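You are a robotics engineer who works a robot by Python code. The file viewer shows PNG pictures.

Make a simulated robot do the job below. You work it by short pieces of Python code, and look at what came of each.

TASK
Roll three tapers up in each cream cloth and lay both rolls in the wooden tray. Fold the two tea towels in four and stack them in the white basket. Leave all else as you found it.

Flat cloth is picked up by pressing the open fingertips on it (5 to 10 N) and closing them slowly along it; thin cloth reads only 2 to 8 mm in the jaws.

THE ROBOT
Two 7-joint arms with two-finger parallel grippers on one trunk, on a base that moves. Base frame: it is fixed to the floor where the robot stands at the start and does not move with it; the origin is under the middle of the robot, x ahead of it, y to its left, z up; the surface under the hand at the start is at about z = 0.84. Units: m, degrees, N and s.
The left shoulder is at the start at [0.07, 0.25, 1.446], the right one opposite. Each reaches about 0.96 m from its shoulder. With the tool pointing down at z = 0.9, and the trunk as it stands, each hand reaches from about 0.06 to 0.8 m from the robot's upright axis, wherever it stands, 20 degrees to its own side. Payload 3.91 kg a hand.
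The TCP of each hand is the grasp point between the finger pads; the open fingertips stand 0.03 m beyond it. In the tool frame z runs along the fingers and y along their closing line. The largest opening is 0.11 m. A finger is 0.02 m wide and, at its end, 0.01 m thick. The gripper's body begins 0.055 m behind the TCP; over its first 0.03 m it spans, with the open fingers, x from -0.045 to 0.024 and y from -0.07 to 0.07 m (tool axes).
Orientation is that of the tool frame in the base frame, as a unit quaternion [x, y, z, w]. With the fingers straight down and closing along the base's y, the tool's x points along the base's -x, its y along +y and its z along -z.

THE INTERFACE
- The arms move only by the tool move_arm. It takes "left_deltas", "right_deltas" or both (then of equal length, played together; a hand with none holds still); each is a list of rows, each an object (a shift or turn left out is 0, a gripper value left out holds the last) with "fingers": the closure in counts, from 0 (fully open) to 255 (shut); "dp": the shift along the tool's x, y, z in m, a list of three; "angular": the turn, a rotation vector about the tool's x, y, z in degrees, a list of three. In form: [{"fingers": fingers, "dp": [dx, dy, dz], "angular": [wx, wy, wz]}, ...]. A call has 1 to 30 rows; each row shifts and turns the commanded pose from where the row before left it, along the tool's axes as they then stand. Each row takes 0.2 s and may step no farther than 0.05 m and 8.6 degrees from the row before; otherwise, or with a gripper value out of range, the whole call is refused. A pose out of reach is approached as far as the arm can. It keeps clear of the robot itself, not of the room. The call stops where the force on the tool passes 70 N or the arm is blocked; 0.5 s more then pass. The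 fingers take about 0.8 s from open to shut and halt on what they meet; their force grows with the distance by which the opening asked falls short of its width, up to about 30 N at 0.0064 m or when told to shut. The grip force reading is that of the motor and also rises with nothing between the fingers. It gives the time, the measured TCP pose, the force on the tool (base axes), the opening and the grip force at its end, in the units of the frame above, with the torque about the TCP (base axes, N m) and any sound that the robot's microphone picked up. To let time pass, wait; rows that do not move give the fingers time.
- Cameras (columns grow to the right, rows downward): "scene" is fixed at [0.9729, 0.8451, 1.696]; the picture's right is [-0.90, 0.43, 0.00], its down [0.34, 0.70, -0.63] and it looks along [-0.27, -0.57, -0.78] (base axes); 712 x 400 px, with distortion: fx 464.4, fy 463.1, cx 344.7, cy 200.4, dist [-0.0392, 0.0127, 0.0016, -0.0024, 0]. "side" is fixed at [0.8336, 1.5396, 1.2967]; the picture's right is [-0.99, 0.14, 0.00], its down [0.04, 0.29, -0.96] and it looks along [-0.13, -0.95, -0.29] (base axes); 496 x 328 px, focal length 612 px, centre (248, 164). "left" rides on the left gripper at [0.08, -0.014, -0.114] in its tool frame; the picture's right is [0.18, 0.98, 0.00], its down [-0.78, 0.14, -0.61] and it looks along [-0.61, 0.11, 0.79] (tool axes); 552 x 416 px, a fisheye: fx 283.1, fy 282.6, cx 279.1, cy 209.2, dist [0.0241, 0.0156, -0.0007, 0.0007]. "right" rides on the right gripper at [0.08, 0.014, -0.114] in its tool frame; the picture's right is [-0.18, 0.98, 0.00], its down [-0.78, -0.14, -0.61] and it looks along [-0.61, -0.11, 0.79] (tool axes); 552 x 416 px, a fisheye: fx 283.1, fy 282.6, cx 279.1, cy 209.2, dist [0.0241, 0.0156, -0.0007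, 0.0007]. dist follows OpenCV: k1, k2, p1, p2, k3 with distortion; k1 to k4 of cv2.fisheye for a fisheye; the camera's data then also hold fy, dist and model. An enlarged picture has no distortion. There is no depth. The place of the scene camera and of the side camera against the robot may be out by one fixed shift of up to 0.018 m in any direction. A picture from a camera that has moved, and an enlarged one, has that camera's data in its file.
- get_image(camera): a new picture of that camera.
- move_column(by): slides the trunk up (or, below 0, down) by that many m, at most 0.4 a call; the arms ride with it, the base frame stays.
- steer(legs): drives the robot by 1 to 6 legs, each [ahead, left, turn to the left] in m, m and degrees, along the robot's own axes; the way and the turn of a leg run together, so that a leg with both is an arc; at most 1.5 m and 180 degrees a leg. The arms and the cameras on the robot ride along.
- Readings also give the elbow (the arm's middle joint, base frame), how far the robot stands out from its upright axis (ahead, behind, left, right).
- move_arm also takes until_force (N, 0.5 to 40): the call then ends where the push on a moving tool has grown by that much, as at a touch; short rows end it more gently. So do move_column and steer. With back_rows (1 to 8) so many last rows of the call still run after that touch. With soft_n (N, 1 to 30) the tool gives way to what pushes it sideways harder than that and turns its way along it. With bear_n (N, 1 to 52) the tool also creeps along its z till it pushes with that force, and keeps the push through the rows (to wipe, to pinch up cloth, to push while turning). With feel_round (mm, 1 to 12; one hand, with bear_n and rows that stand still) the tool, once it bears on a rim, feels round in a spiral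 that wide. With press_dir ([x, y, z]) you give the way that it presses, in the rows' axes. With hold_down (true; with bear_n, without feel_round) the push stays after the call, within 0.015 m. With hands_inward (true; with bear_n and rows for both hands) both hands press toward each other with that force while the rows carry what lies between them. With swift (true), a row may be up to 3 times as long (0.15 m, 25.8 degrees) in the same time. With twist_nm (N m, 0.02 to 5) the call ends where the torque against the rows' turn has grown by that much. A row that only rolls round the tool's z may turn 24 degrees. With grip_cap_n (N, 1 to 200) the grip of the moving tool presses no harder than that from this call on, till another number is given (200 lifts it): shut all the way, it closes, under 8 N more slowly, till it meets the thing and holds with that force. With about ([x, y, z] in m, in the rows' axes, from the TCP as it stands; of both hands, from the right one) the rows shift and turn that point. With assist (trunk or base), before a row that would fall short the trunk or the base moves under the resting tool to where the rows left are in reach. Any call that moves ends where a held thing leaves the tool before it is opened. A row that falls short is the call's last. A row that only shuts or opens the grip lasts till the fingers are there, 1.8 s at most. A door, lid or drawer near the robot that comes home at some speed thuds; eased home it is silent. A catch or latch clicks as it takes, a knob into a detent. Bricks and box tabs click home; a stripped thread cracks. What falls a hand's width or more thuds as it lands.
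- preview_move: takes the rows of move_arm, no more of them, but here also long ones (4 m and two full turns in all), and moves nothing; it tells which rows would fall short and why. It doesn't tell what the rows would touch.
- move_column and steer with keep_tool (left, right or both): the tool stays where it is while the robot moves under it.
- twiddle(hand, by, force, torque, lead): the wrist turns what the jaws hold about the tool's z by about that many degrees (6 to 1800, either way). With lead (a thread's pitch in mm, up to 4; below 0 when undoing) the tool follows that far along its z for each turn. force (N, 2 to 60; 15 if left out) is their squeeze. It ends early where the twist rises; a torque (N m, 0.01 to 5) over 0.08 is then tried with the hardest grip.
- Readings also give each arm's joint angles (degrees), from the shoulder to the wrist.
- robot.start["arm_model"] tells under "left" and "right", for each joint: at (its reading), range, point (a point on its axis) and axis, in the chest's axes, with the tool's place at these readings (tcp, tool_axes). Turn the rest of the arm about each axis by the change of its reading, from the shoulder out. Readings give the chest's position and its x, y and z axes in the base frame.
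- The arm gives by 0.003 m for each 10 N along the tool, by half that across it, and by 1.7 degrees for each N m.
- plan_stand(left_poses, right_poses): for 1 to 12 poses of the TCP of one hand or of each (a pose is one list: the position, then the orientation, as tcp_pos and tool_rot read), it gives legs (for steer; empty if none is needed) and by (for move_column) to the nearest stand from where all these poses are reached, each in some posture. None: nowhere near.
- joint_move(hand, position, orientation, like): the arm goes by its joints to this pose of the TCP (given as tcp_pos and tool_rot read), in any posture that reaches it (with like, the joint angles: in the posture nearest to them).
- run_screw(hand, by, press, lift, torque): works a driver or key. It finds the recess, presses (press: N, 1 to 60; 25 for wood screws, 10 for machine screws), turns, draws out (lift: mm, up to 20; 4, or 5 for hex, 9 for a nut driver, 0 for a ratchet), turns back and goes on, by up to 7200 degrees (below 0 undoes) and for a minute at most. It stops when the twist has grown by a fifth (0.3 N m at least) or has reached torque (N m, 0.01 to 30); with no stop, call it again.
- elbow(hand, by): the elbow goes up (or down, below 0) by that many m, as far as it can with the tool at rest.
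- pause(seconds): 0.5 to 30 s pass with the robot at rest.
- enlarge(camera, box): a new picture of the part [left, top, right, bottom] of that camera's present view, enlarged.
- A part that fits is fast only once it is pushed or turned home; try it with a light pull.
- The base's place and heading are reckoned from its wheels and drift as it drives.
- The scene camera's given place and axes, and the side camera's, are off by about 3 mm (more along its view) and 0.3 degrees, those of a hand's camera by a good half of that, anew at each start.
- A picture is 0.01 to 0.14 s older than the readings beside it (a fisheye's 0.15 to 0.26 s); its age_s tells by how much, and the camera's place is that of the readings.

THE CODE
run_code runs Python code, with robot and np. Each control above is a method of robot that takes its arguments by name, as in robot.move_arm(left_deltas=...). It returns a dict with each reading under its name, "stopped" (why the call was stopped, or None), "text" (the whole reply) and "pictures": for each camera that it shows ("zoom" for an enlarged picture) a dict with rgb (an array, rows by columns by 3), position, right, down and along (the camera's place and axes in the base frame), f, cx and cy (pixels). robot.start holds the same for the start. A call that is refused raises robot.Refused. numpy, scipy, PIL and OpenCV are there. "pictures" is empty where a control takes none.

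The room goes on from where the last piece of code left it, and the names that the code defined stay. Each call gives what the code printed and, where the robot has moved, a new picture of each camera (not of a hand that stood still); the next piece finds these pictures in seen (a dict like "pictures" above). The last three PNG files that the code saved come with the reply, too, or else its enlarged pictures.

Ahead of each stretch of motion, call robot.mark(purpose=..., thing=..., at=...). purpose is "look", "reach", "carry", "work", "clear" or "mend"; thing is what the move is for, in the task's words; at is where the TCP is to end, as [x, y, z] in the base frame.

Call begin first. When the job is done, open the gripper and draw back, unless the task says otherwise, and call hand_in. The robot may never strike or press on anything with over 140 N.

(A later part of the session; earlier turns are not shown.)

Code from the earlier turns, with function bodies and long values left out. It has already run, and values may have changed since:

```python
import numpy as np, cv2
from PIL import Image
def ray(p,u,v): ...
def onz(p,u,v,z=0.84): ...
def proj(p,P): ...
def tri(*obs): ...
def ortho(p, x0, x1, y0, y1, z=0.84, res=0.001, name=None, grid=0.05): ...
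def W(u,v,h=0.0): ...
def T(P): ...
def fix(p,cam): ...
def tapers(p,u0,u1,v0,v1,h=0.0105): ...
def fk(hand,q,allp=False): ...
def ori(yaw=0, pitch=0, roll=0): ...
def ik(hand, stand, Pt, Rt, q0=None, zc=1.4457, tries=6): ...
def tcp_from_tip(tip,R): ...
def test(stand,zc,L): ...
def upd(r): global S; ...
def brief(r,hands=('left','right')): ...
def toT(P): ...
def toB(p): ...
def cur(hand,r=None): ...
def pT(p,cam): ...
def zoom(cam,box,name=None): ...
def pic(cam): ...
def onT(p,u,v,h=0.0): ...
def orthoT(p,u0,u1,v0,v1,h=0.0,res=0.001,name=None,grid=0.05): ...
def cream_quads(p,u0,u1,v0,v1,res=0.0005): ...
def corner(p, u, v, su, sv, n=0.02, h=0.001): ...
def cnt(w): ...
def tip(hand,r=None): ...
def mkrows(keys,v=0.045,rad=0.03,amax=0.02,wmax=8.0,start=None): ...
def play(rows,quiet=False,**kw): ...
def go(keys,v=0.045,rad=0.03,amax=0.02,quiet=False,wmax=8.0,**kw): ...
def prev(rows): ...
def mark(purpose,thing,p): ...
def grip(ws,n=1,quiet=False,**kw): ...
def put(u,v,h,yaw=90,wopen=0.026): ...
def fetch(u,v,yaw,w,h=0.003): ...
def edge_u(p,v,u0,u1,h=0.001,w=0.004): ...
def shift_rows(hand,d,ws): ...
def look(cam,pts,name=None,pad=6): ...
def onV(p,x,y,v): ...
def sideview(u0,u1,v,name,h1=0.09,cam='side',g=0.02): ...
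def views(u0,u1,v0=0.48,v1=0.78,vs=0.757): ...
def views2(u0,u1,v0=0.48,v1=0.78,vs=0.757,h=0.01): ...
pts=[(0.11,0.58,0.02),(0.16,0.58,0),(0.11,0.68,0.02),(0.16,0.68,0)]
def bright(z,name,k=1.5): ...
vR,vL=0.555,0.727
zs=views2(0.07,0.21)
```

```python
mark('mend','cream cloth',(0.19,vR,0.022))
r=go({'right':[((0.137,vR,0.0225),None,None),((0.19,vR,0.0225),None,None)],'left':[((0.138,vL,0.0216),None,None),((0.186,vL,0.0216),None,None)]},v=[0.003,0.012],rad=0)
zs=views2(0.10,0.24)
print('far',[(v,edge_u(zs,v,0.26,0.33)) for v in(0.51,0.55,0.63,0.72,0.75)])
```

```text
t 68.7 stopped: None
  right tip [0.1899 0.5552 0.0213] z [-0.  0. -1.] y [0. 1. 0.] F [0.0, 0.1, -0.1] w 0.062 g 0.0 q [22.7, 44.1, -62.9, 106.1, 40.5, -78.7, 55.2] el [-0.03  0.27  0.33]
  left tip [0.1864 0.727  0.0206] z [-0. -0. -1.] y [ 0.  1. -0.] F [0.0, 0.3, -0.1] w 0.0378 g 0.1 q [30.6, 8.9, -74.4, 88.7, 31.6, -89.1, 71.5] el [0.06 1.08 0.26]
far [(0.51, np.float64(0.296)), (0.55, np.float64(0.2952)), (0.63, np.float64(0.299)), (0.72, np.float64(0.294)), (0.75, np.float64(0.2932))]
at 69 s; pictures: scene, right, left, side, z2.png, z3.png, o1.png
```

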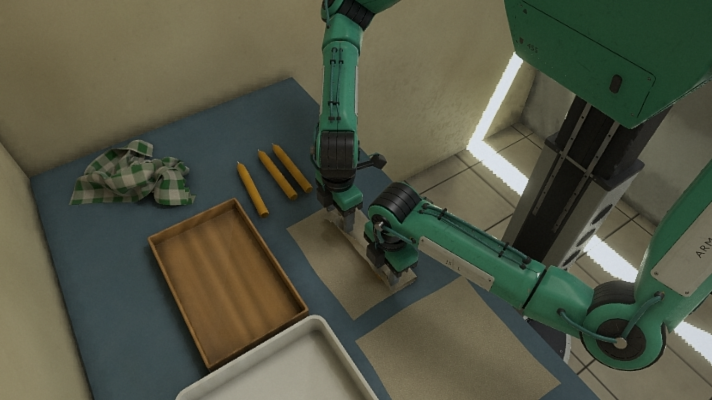

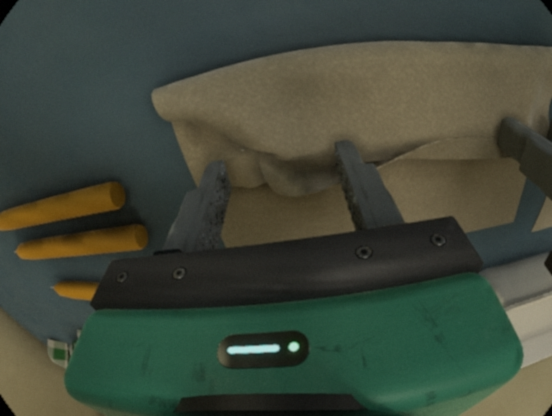

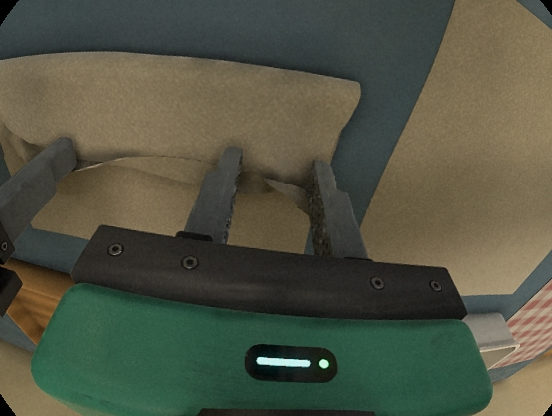

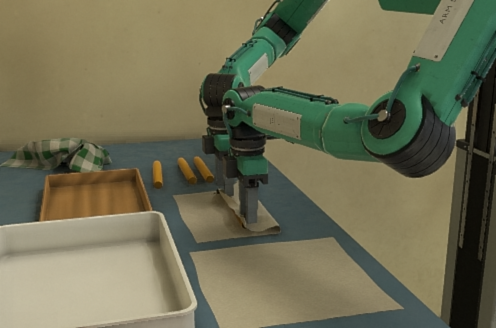

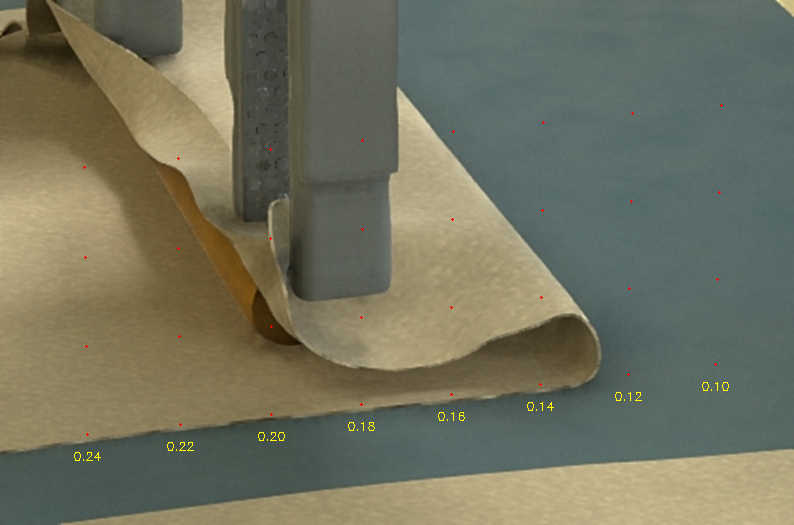

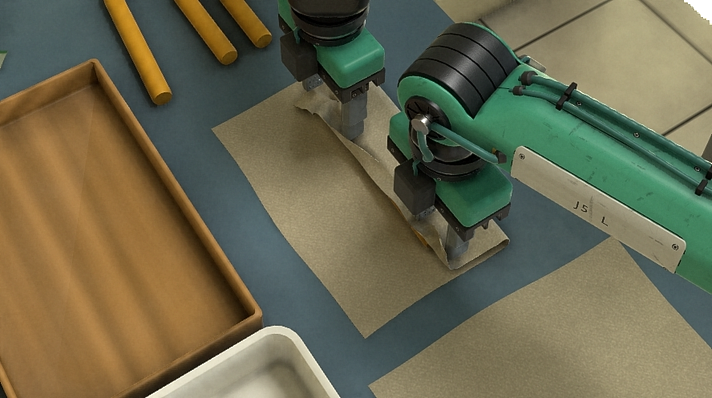

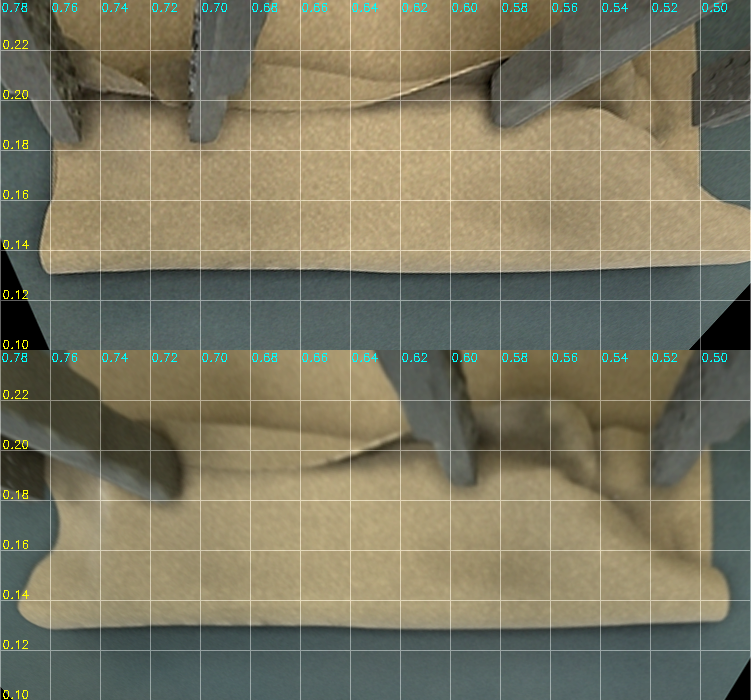

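```python
r=go({'right':[((0.215,vR,0.0205),None,None),((0.240,vR,0.012),None,None)],'left':[((0.212,vL,0.0198),None,None),((0.238,vL,0.011),None,None)]},v=0.010,rad=0.01)
zs=views2(0.11,0.25)
print('far',[(v,edge_u(zs,v,0.26,0.33)) for v in(0.51,0.55,0.63,0.72,0.75)])
```

```text
t 70.6 stopped: None
  right tip [0.2398 0.5546 0.0124] z [-0.  0. -1.] y [0. 1. 0.] F [-0.2, -0.3, -0.2] w 0.062 g 0.1 q [26.5, 40.4, -61.9, 98.0, 42.9, -78.3, 50.3] el [-0.    0.29  0.32]
  left tip [0.238  0.7268 0.0112] z [-0. -0. -1.] y [ 0.  1. -0.] F [-0.5, -0.2, -0.2] w 0.0378 g 0.1 q [34.2, 6.8, -73.0, 80.2, 34.4, -85.7, 66.6] el [0.08 1.06 0.28]
far [(0.51, np.float64(0.296)), (0.55, np.float64(0.2952)), (0.63, np.float64(0.299)), (0.72, np.float64(0.294)), (0.75, np.float64(0.2932))]
at 71 s; pictures: scene, right, left, side, z2.png, z3.png, o1.png
```

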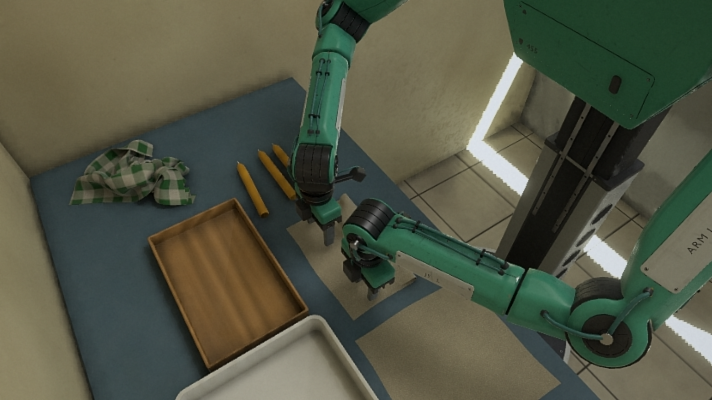

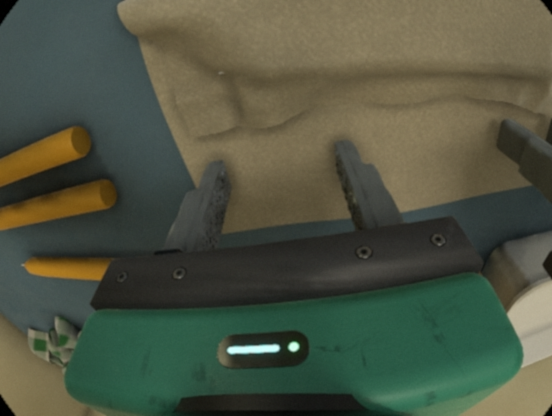

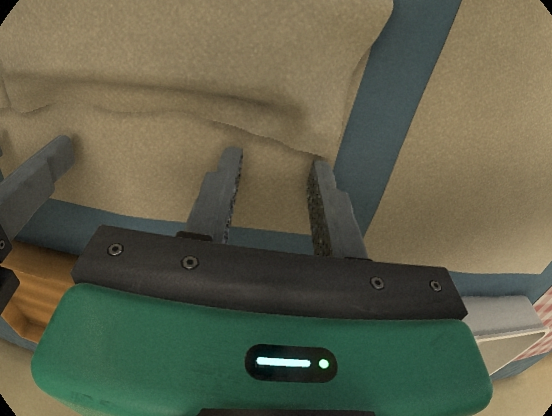

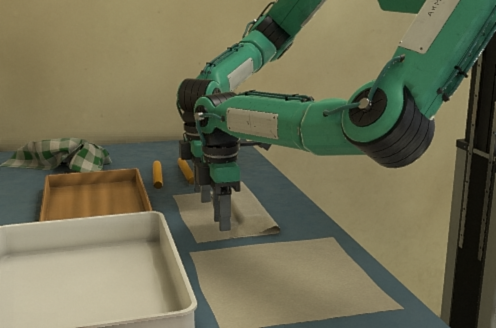

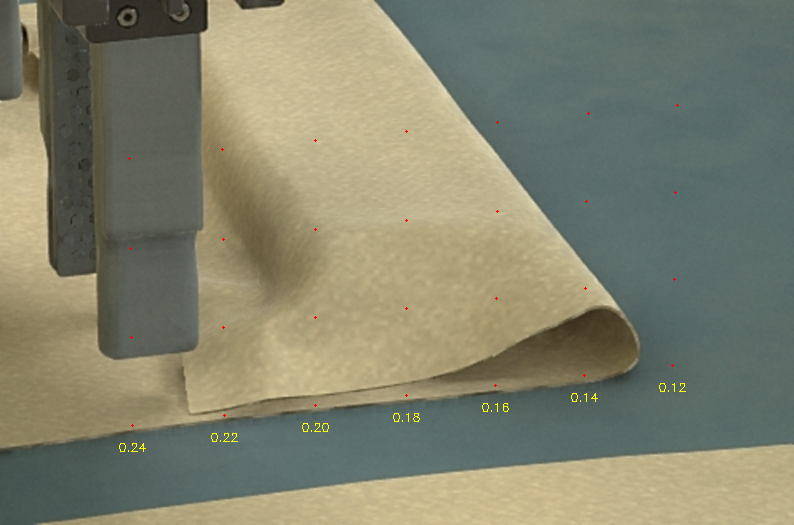

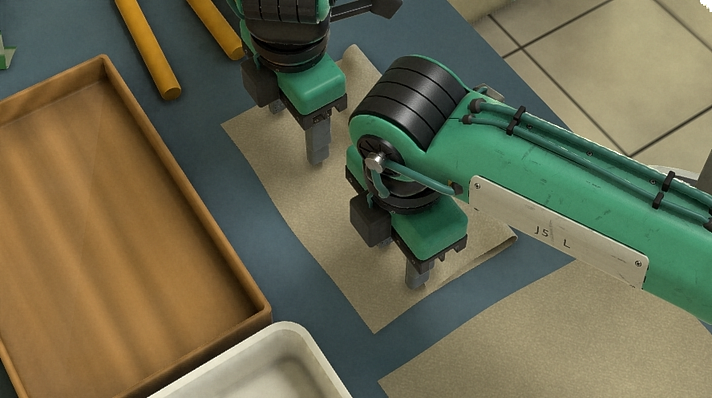

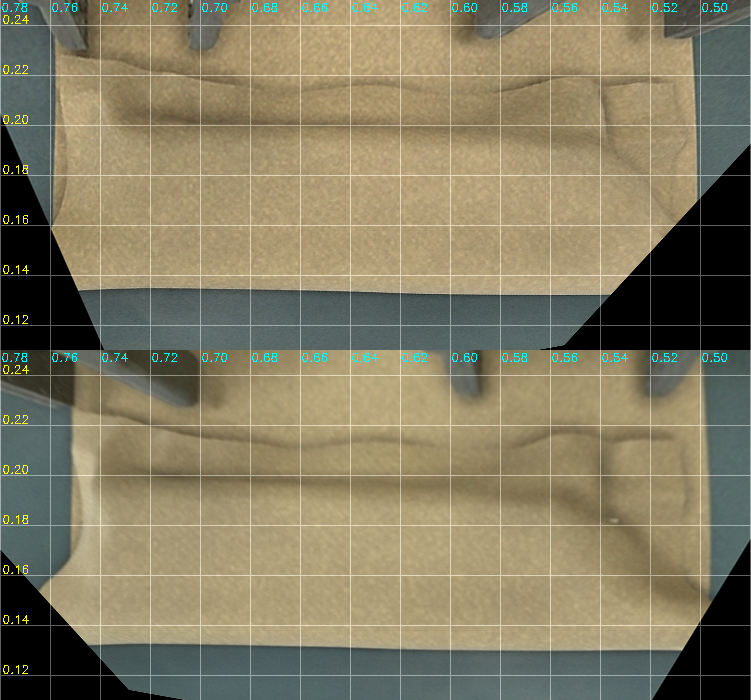

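```python
mark('work','cream cloth',(0.15,vR,0.021))
r=go({'right':[((0.236,vR,0.032),None,None),((0.186,vR,0.032),None,None),((0.184,vR,0.0215),None,None)],'left':[((0.236,vL,0.031),None,None),((0.189,vL,0.031),None,None),((0.187,vL,0.0208),None,None)]},v=[0.015,0.02,0.01],rad=0.008,quiet=True)
r=play({'right':[{}]*2,'left':[{}]*2},bear_n=2)
r=play({h:shift_rows(h,(-0.03,0,0),[None]*5) for h in('right','left')},bear_n=2)
zs=views2(0.08,0.23)
print('far',[(v,edge_u(zs,v,0.24,0.33)) for v in(0.51,0.55,0.63,0.72,0.75)])
```

```text
t 73.1 stopped: None
  right tip [0.1842 0.5548 0.0201] z [-0.  0. -1.] y [0. 1. 0.] F [0.1, 0.0, 1.2] w 0.062 g 0.0 q [22.3, 44.6, -63.2, 106.7, 40.2, -78.4, 55.7] el [-0.03  0.27  0.33]
  left tip [0.187  0.7269 0.0196] z [ 0. -0. -1.] y [ 0.  1. -0.] F [-0.1, 0.1, 0.9] w 0.0378 g 0.1 q [30.6, 8.8, -74.4, 88.5, 31.5, -89.0, 71.4] el [0.06 1.08 0.26]
t 74.7 stopped: None
  right tip [0.1537 0.5546 0.0202] z [-0.  0. -1.] y [0. 1. 0.] F [0.5, 0.0, 1.1] w 0.062 g 0.1 q [19.5, 46.3, -63.7, 110.5, 37.9, -78.1, 58.3] el [-0.05  0.26  0.33]
  left tip [0.1562 0.727  0.0193] z [ 0. -0. -1.] y [ 0.  1. -0.] F [0.4, 0.4, 1.8] w 0.0378 g 0.0 q [28.2, 9.7, -75.6, 92.2, 29.5, -90.1, 73.9] el [0.04 1.08 0.26]
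far [(0.51, np.float64(0.2972)), (0.55, np.float64(0.2948)), (0.63, np.float64(0.2958)), (0.72, np.float64(0.287)), (0.75, np.float64(0.285))]
at 75 s; pictures: scene, right, left, side, z2.png, z3.png, o1.png
```

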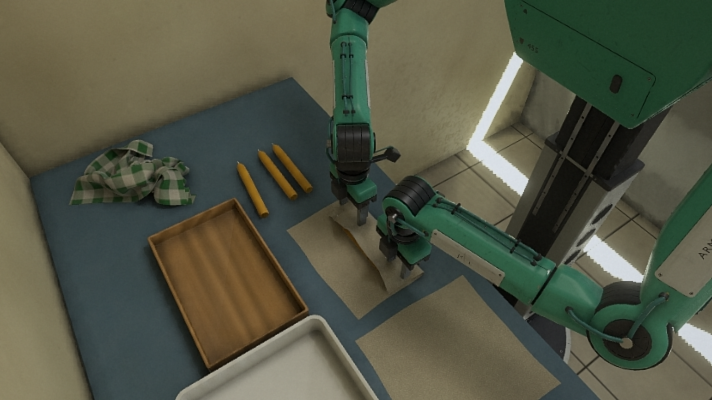

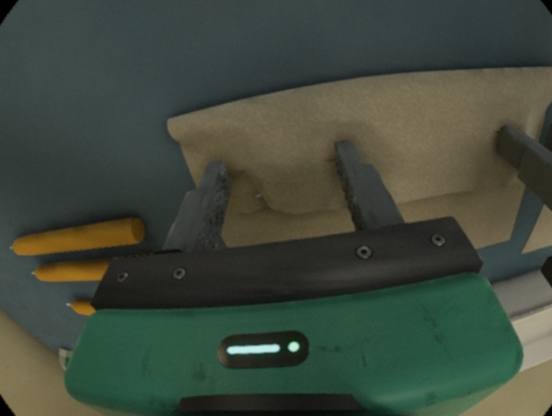

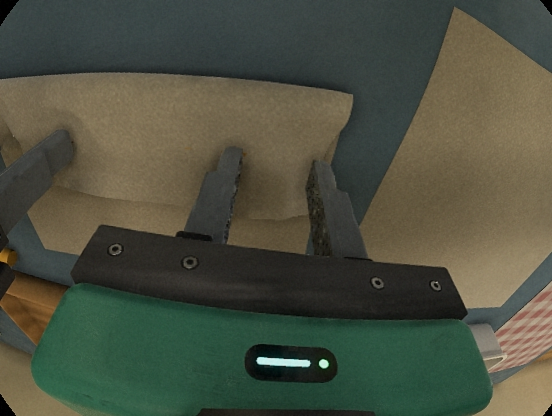

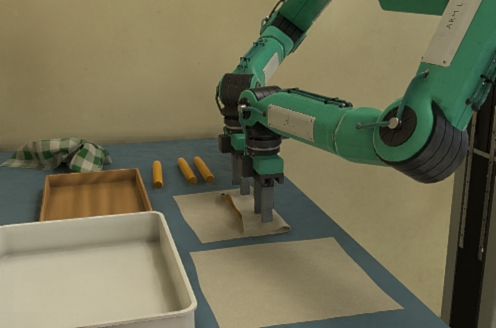

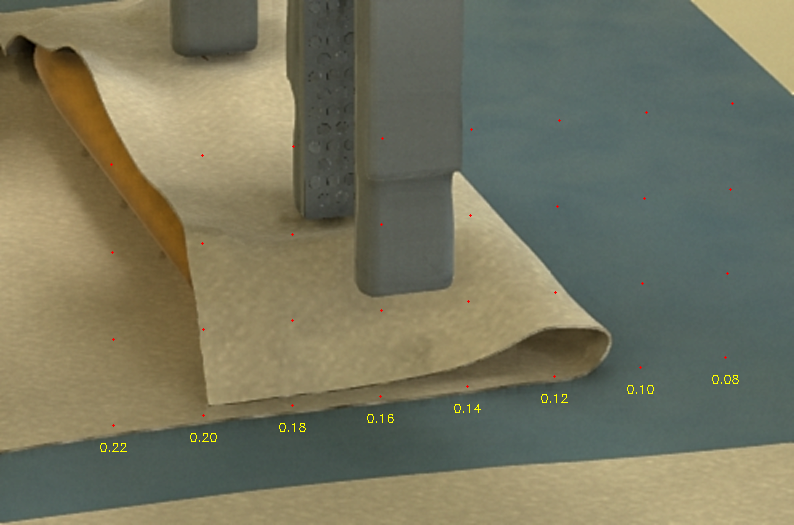

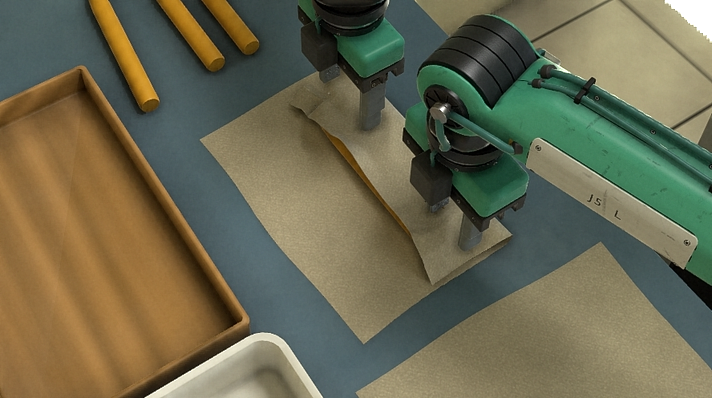

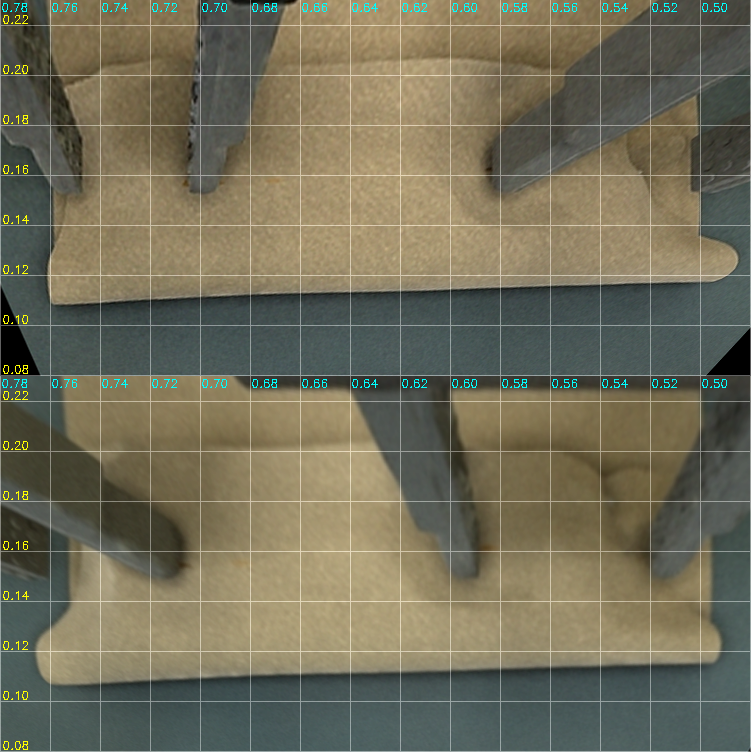

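```python
mark('work','cream cloth',(0.135,vR,0.003))
PR=[(0.165,0.0212),(0.201,0.0235),(0.201,0.006),(0.192,0.003),(0.140,0.003)]
PL=[(0.166,0.0205),(0.198,0.0228),(0.198,0.005),(0.189,0.002),(0.140,0.002)]
r=go({'right':[((u,vR,h),None,None) for u,h in PR],'left':[((u,vL,h),None,None) for u,h in PL]},v=[0.008,0.012,0.006,0.005,0.010],rad=0.006)
r=go({'right':[((0.168,vR,0.003),None,None)],'left':[((0.168,vL,0.002),None,None)]},v=0.012)
zs=views2(0.05,0.19)
print('far',[(v,edge_u(zs,v,0.2,0.3)) for v in(0.51,0.55,0.63,0.72,0.75)])
```

```text
t 78.2 stopped: None
  right tip [0.1412 0.5556 0.0038] z [-0.  0. -1.] y [0. 1. 0.] F [1.3, 0.4, 2.8] w 0.062 g 0.5 q [17.1, 45.9, -63.6, 109.6, 35.9, -76.5, 58.3] el [-0.06  0.26  0.33]
  left tip [0.1407 0.7275 0.0019] z [ 0. -0. -1.] y [ 0.  1. -0.] F [0.6, -0.3, 2.5] w 0.0378 g 0.5 q [26.4, 9.9, -76.6, 91.7, 27.8, -88.5, 74.4] el [0.03 1.08 0.25]
t 79.3 stopped: None
  right tip [0.1673 0.5551 0.0021] z [-0.  0. -1.] y [0. 1. 0.] F [0.1, -0.1, 0.0] w 0.062 g 0.1 q [20.1, 44.5, -63.9, 106.3, 38.0, -76.4, 56.5] el [-0.04  0.27  0.33]
  left tip [0.1677 0.7268 0.0008] z [-0. -0. -1.] y [ 0.  1. -0.] F [-0.6, 0.6, -0.3] w 0.0378 g 0.1 q [28.1, 8.9, -75.1, 88.2, 29.3, -87.6, 71.8] el [0.04 1.08 0.25]
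far [(0.51, np.float64(0.236)), (0.55, np.float64(0.2338)), (0.63, np.float64(0.2345)), (0.72, np.float64(0.226)), (0.75, np.float64(0.224))]
at 79 s; pictures: scene, right, left, side, z2.png, z3.png, o1.png
```

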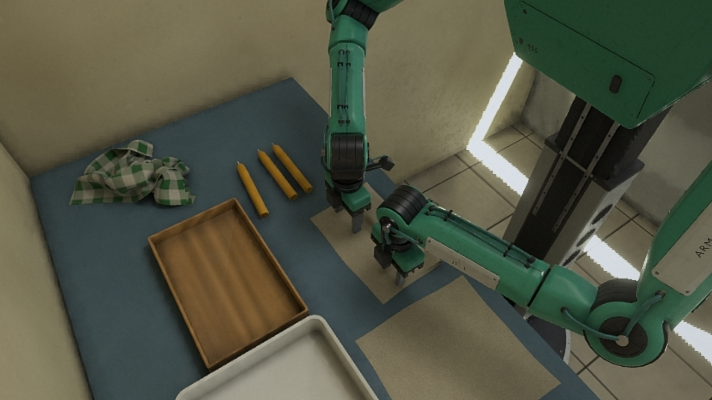

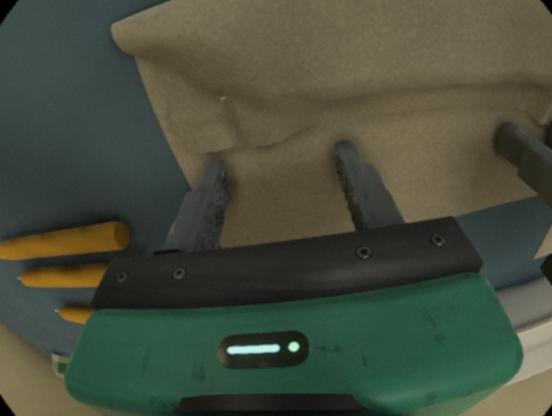

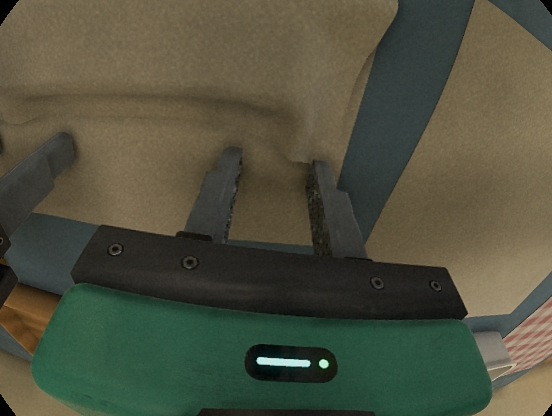

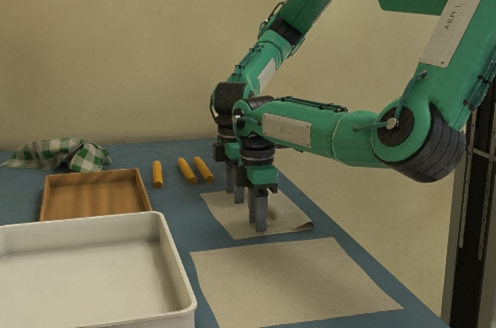

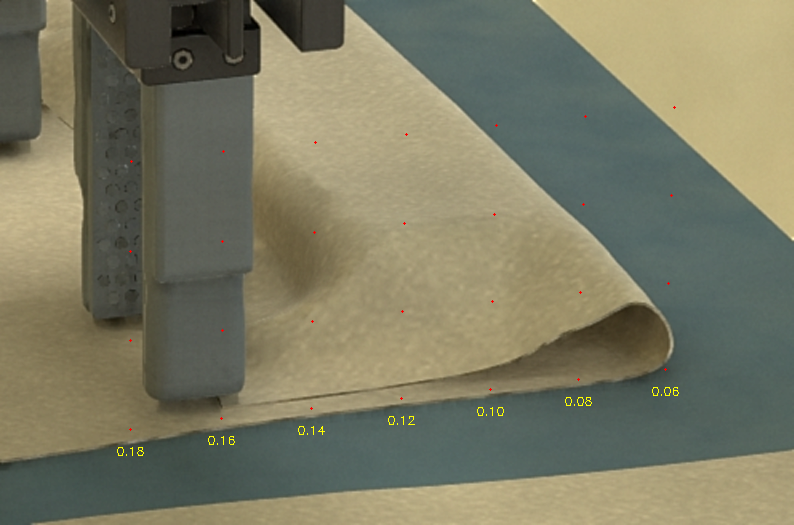

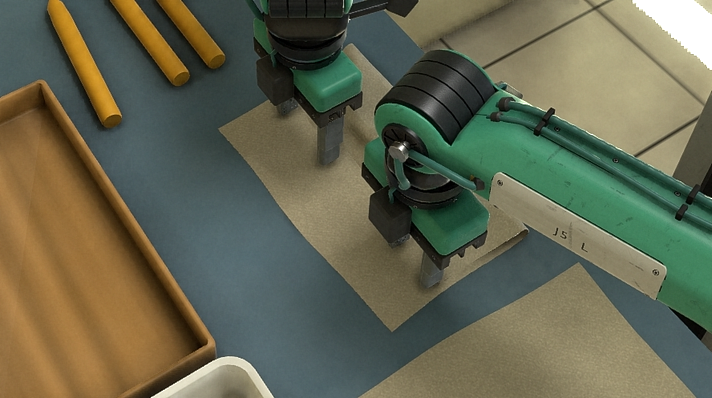

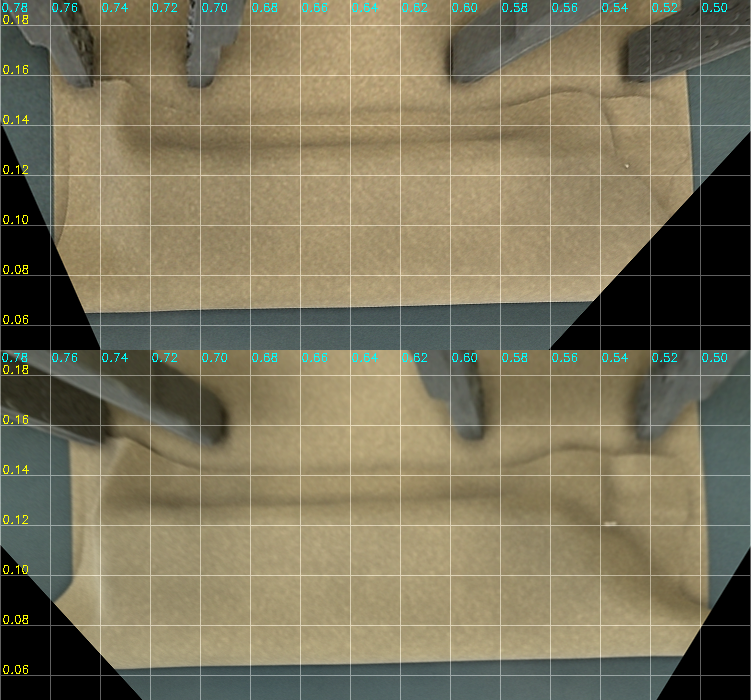

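```python
mark('work','cream cloth',(0.10,vR,0.021))
r=go({'right':[((0.172,vR,0.033),None,None),((0.117,vR,0.033),None,None),((0.115,vR,0.0212),None,None)],'left':[((0.172,vL,0.032),None,None),((0.115,vL,0.032),None,None),((0.113,vL,0.0205),None,None)]},v=[0.02,0.025,0.01],rad=0.008,quiet=True)
r=play({h:[{}]*2+shift_rows(h,(-0.016,0,0),[None]*3) for h in('right','left')},bear_n=2)
r=go({'right':[((0.099,vR,0.031),None,None),((0.146,vR,0.031),None,None)],'left':[((0.097,vL,0.030),None,None),((0.144,vL,0.030),None,None)]},v=[0.008,0.02],rad=0.004)
zs=views2(0.04,0.18)
print('far',[(v,edge_u(zs,v,0.2,0.3)) for v in(0.51,0.55,0.63,0.72,0.75)])
```

```text
t 82.3 stopped: None
  right tip [0.0992 0.5552 0.0201] z [-0.  0. -1.] y [0. 1. 0.] F [1.0, -0.1, 2.0] w 0.062 g 0.0 q [14.0, 49.1, -64.6, 116.5, 33.1, -77.4, 62.5] el [-0.08  0.24  0.34]
  left tip [0.0974 0.7272 0.019 ] z [ 0. -0. -1.] y [ 0.  1. -0.] F [0.3, 0.5, 1.4] w 0.0378 g 0.1 q [23.8, 11.0, -78.3, 98.4, 25.3, -92.2, 78.5] el [0.01 1.09 0.24]
t 83.9 stopped: None
  right tip [0.1456 0.554  0.0303] z [-0.  0. -1.] y [0. 1. 0.] F [0.0, -0.1, 0.1] w 0.062 g 0.0 q [18.3, 47.1, -62.5, 112.9, 37.6, -79.5, 58.8] el [-0.05  0.25  0.34]
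  left tip [0.1439 0.727  0.0296] z [-0. -0. -1.] y [ 0.  1. -0.] F [-0.3, 0.0, -0.6] w 0.0378 g 0.0 q [27.0, 9.9, -75.0, 95.0, 28.5, -92.4, 74.6] el [0.03 1.08 0.25]
far [(0.51, np.float64(0.2355)), (0.55, np.float64(0.2332)), (0.63, np.float64(0.2342)), (0.72, np.float64(0.2258)), (0.75, np.float64(0.2237))]
at 84 s; pictures: scene, right, left, side, z2.png, z3.png, o1.png
```

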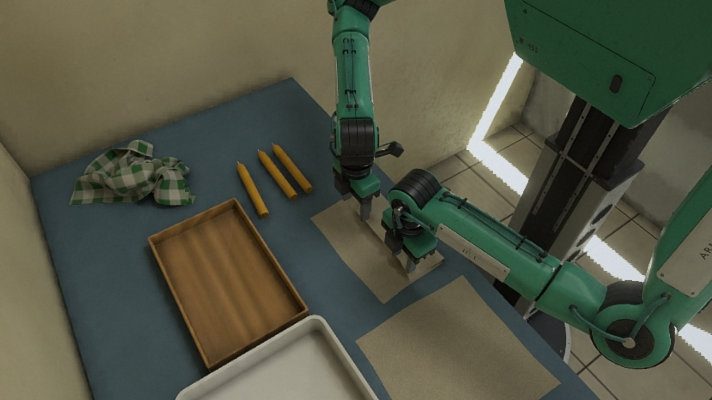

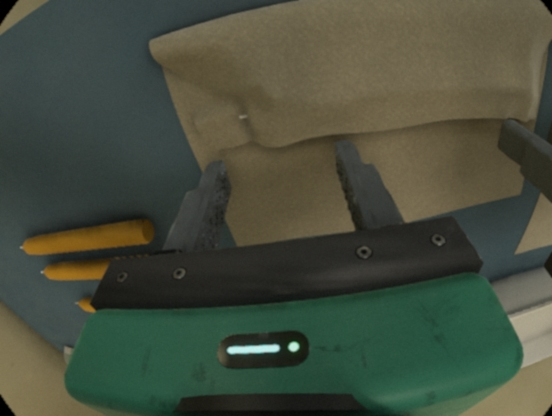

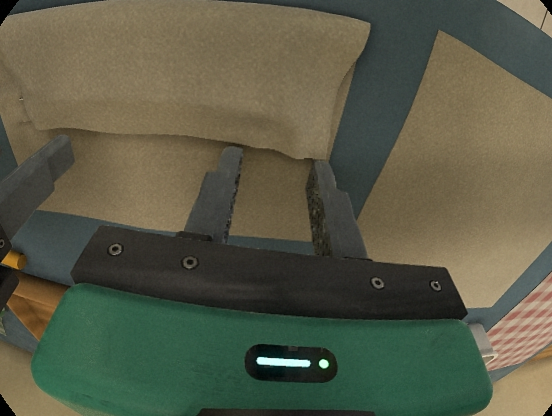

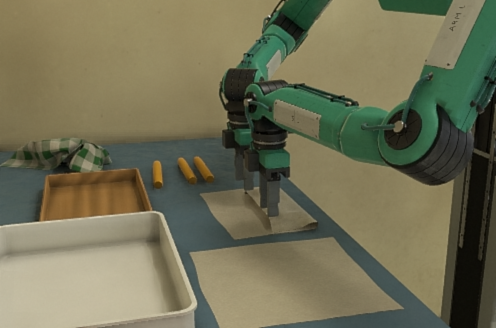

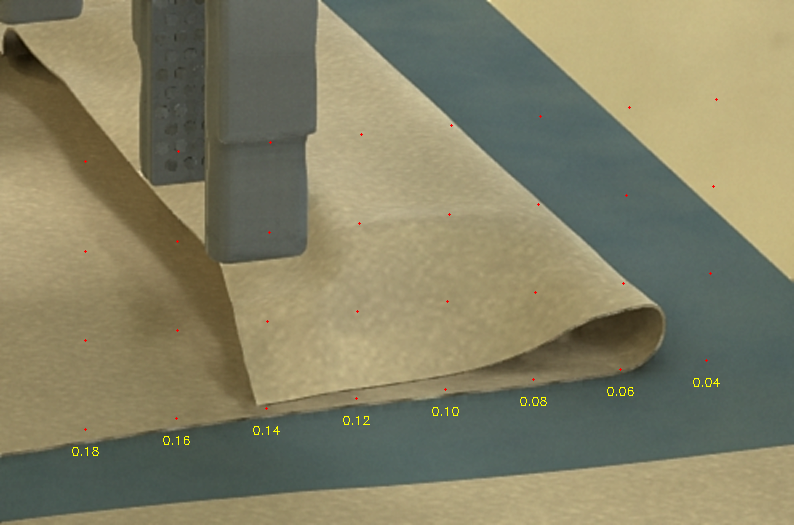

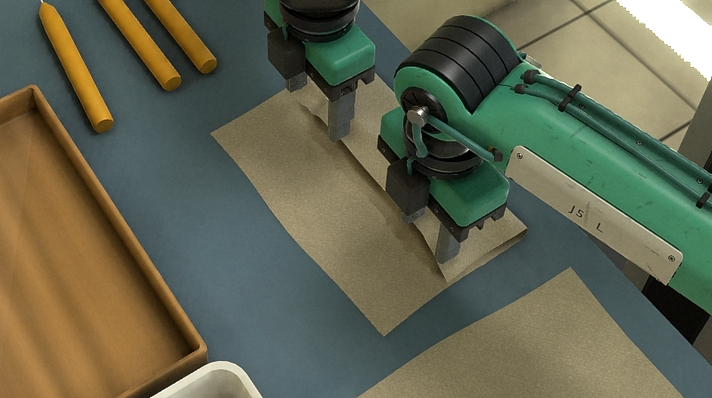

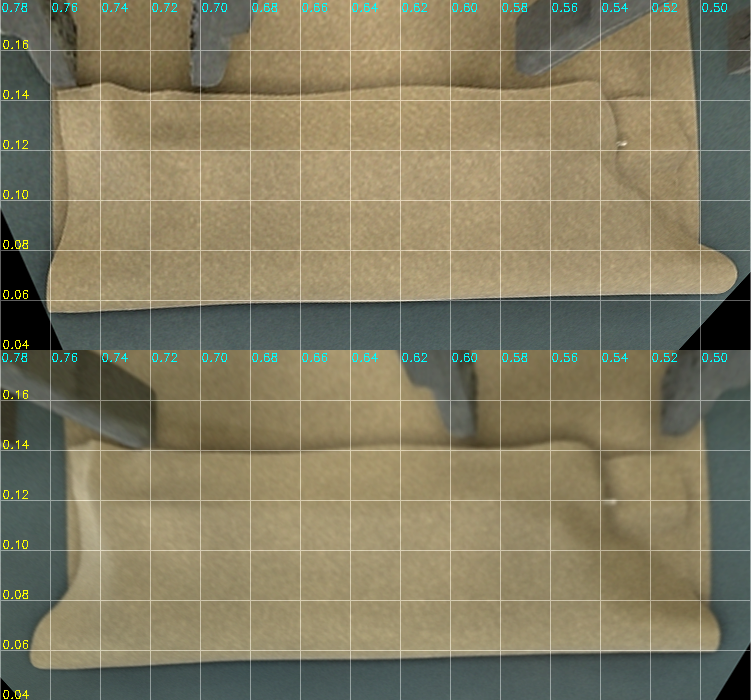

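```python
PR=[(0.155,0.02),(0.155,0.005),(0.141,0.002),(0.136,0.002)]
PL=[(0.155,0.019),(0.155,0.004),(0.139,0.001),(0.133,0.001)]
r=go({'right':[((u,vR,h),None,None) for u,h in PR],'left':[((u,vL,h),None,None) for u,h in PL]},v=[0.01,0.007,0.004,0.004],rad=0.003)
zs=views2(0.04,0.18)
```

```text
t 86.3 stopped: None
  right tip [0.1364 0.5552 0.0022] z [-0.  0. -1.] y [0. 1. 0.] F [0.7, -0.1, -0.2] w 0.062 g 0.1 q [16.3, 45.9, -63.4, 109.9, 35.2, -76.5, 58.4] el [-0.06  0.26  0.33]
  left tip [1.336e-01 7.271e-01 7.000e-04] z [ 0. -0. -1.] y [ 0.  1. -0.] F [0.4, 0.2, 0.3] w 0.0378 g 0.1 q [25.7, 9.9, -76.8, 92.1, 27.0, -88.6, 74.8] el [0.03 1.08 0.25]
at 86 s; pictures: scene, right, left, side, z2.png, z3.png, o1.png
```

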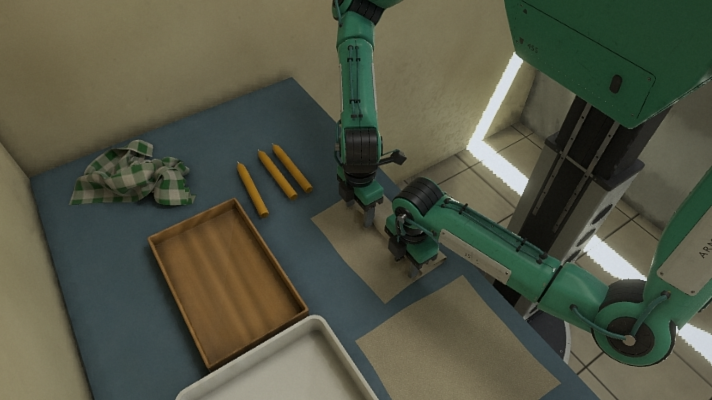

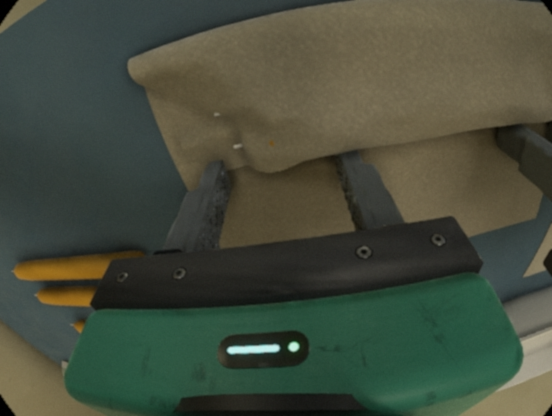

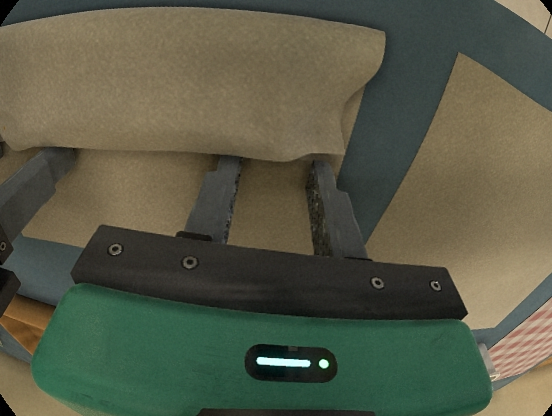

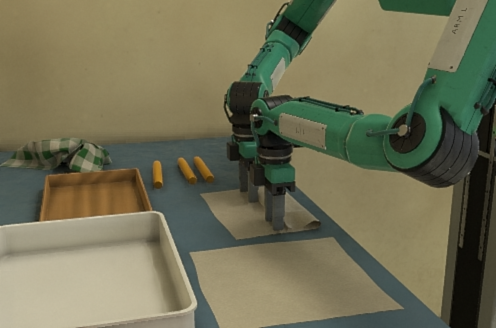

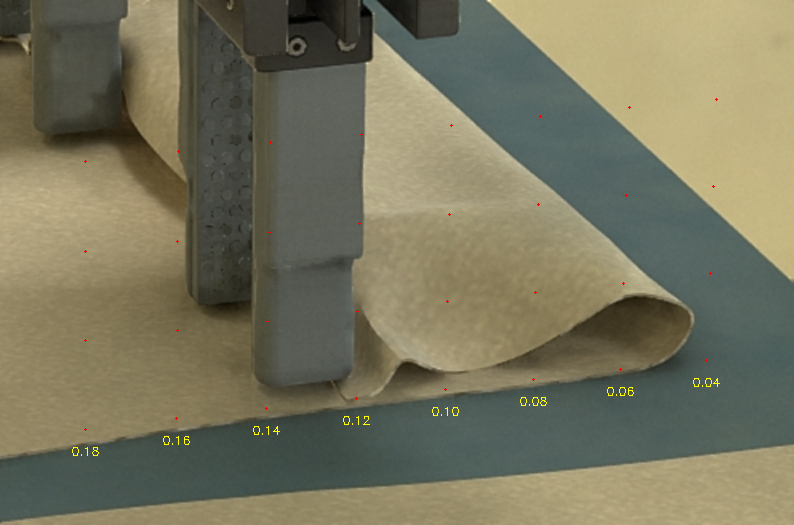

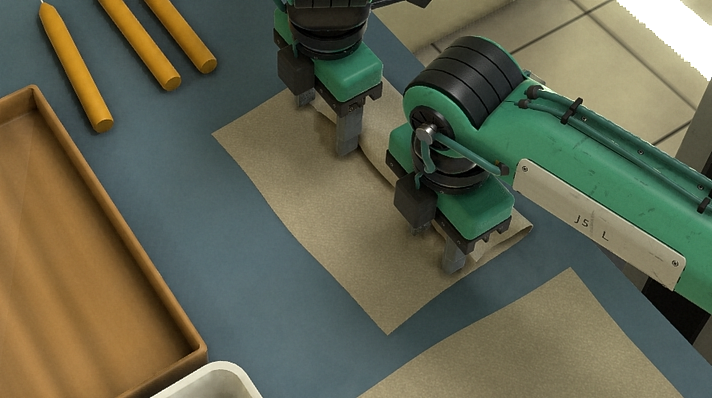

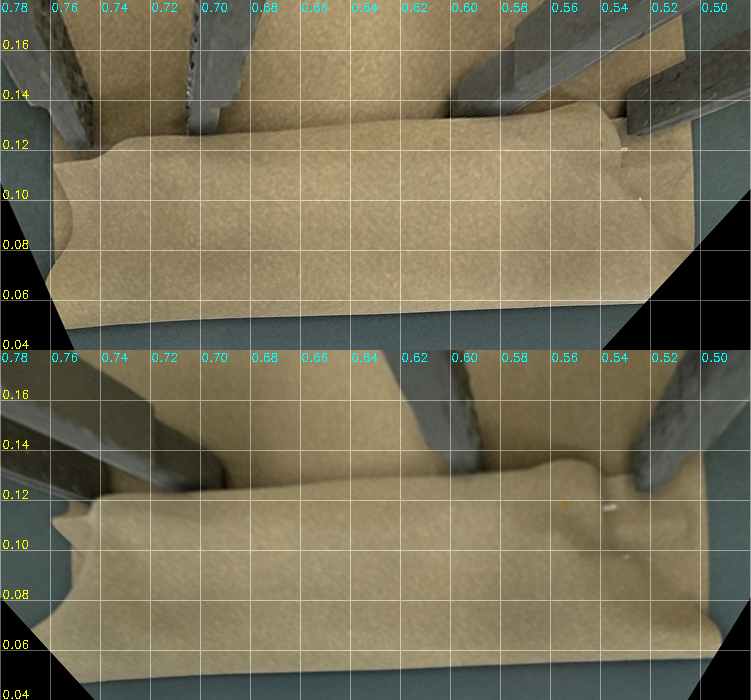

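```python
r=go({'right':[((0.125,vR,0.002),None,None)],'left':[((0.124,vL,0.001),None,None)]},v=0.004)
r=go({'right':[((0.150,vR,0.003),None,None),((0.156,vR,0.02),None,None)],'left':[((0.150,vL,0.002),None,None),((0.156,vL,0.019),None,None)]},v=0.010,rad=0.006)
zs=views2(0.04,0.18)
print('far',[(v,edge_u(zs,v,0.2,0.3)) for v in(0.51,0.55,0.63,0.72,0.75)])
```

```text
t 87.4 stopped: None
  right tip [0.1249 0.555  0.0024] z [-0.  0. -1.] y [0. 1. 0.] F [0.7, 0.2, 0.0] w 0.062 g 0.1 q [15.2, 46.5, -63.6, 111.2, 34.2, -76.4, 59.4] el [-0.07  0.26  0.33]
  left tip [0.1237 0.7269 0.001 ] z [ 0. -0. -1.] y [ 0.  1. -0.] F [0.3, 0.2, -0.1] w 0.0378 g 0.1 q [24.9, 10.1, -77.2, 93.2, 26.4, -89.1, 75.6] el [0.02 1.08 0.25]
t 88.8 stopped: None
  right tip [0.1554 0.5554 0.0195] z [-0.  0. -1.] y [0. 1. 0.] F [0.2, -0.1, 0.0] w 0.062 g 0.1 q [19.0, 45.9, -62.9, 110.1, 37.7, -78.4, 57.7] el [-0.05  0.26  0.33]
  left tip [0.1558 0.7267 0.0194] z [ 0. -0. -1.] y [ 0.  1. -0.] F [-0.2, 0.5, -0.3] w 0.0378 g 0.0 q [27.5, 9.5, -74.8, 92.2, 28.8, -90.5, 73.3] el [0.04 1.08 0.25]
far [(0.51, np.float64(0.2222)), (0.55, np.float64(0.2202)), (0.63, np.float64(0.2217)), (0.72, np.float64(0.2137)), (0.75, np.float64(0.212))]
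at 89 s; pictures: scene, right, left, side, z2.png, z3.png, o1.png
```

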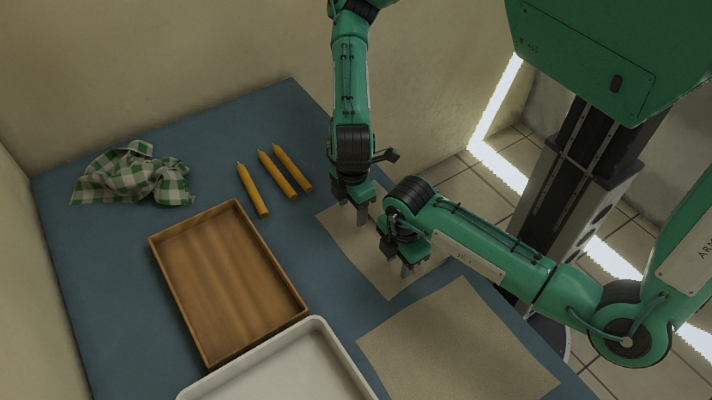

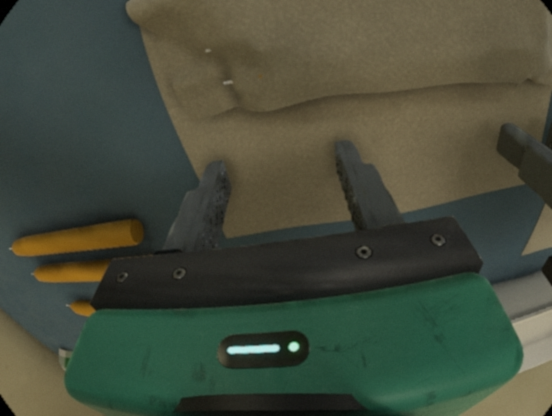

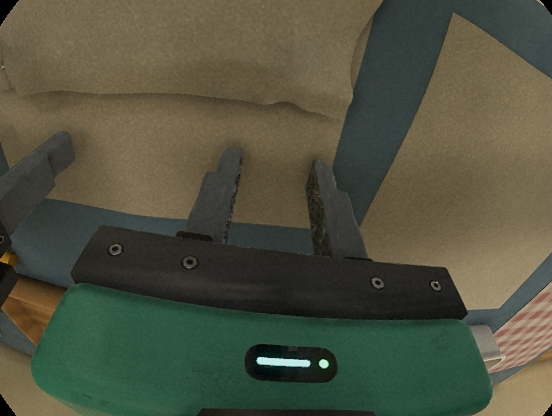

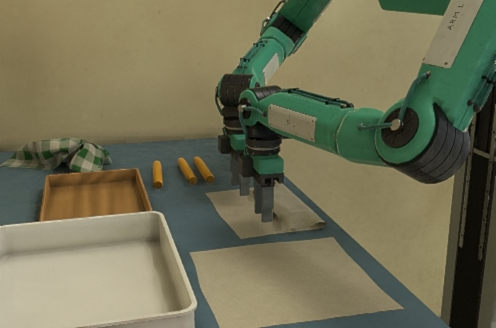

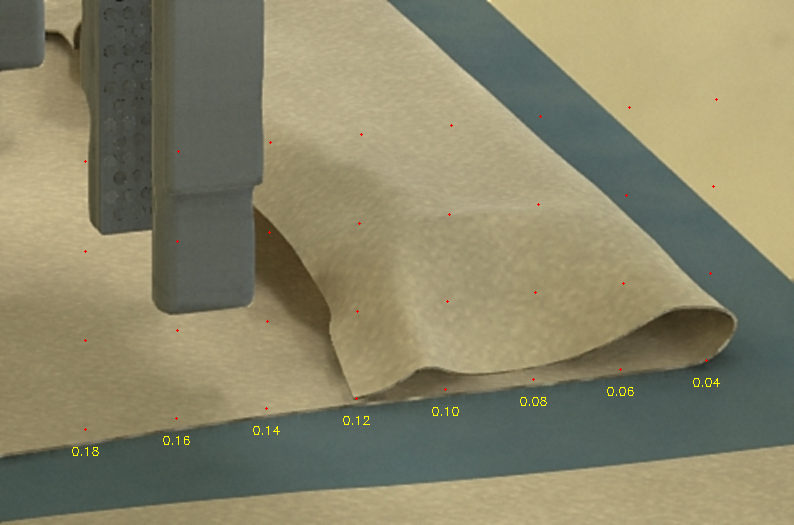

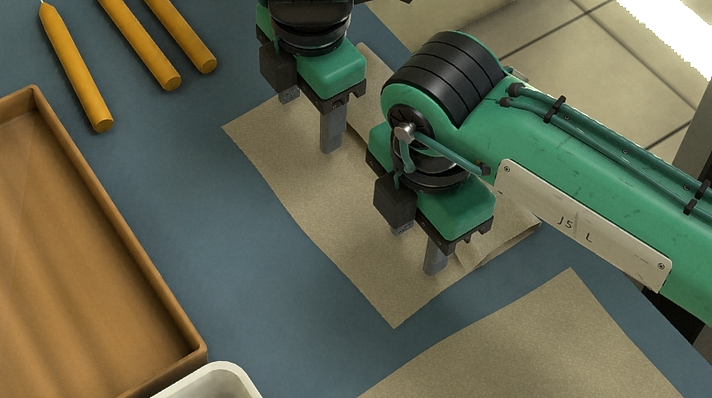

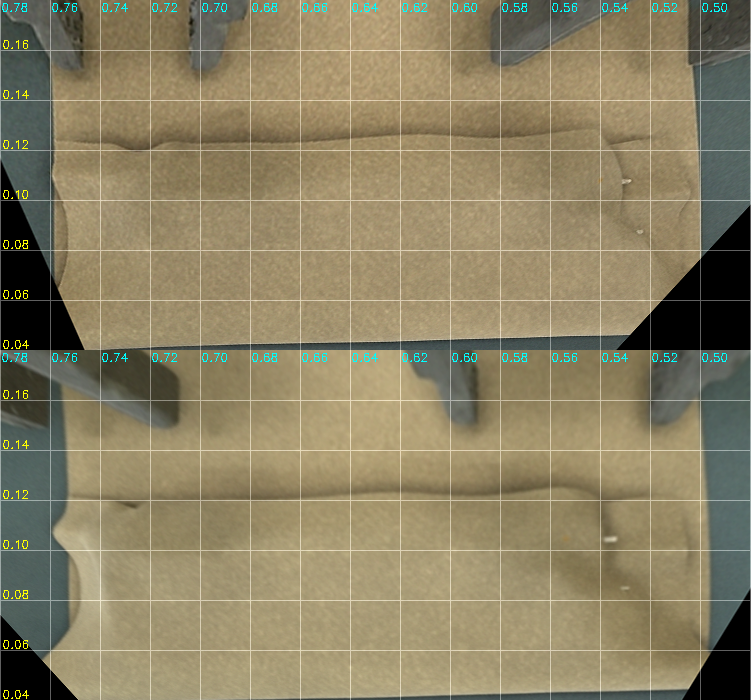

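```python
pl=pic('left'); pr=pic('right')
print(corner(zs,0.222,0.50,1,-1),corner(zs,0.212,0.757,1,1))
print('R cam',corner(pr,0.222,0.50,1,-1),[edge_u(pr,v,0.2,0.235) for v in(0.52,0.535,0.55)])
print('L cam',corner(pl,0.212,0.757,1,1),[edge_u(pl,v,0.2,0.23) for v in(0.715,0.725,0.735)])
vR,vL=0.533,0.724
arc=[((0.195,0.035),32),((0.170,0.064),22),((0.117,0.087),0),((0.078,0.070),-20),((0.060,0.045),-34),((0.058,0.032),-40)]
keys={'right':[((0.205,vR,0.02),ori(0,40),0.03),((0.208,vR,0.006),None,None),((0.208,vR+0.01,0.006),None,None)]+[((u,vR+0.01,h),ori(0,p),None) for (u,h),p in arc],
      'left':[((0.2,vL,0.02),ori(0,40),0.03),((0.201,vL,0.006),None,None),((0.201,vL-0.01,0.006),None,None)]+[((u-0.005,vL-0.01,h),ori(0,p),None) for (u,h),p in arc]}
prev(mkrows(keys));
```

```text
[0.2225 0.496 ] [0.21125 0.7665 ]
R cam [0.22225 0.49925] [np.float64(0.222), np.float64(0.2207), np.float64(0.2202)]
L cam [0.21525 0.76125] [np.float64(0.218), np.float64(0.2172), np.float64(0.2168)]
18 rows: every row is in reach
at 89 s; pictures: scene, side
```

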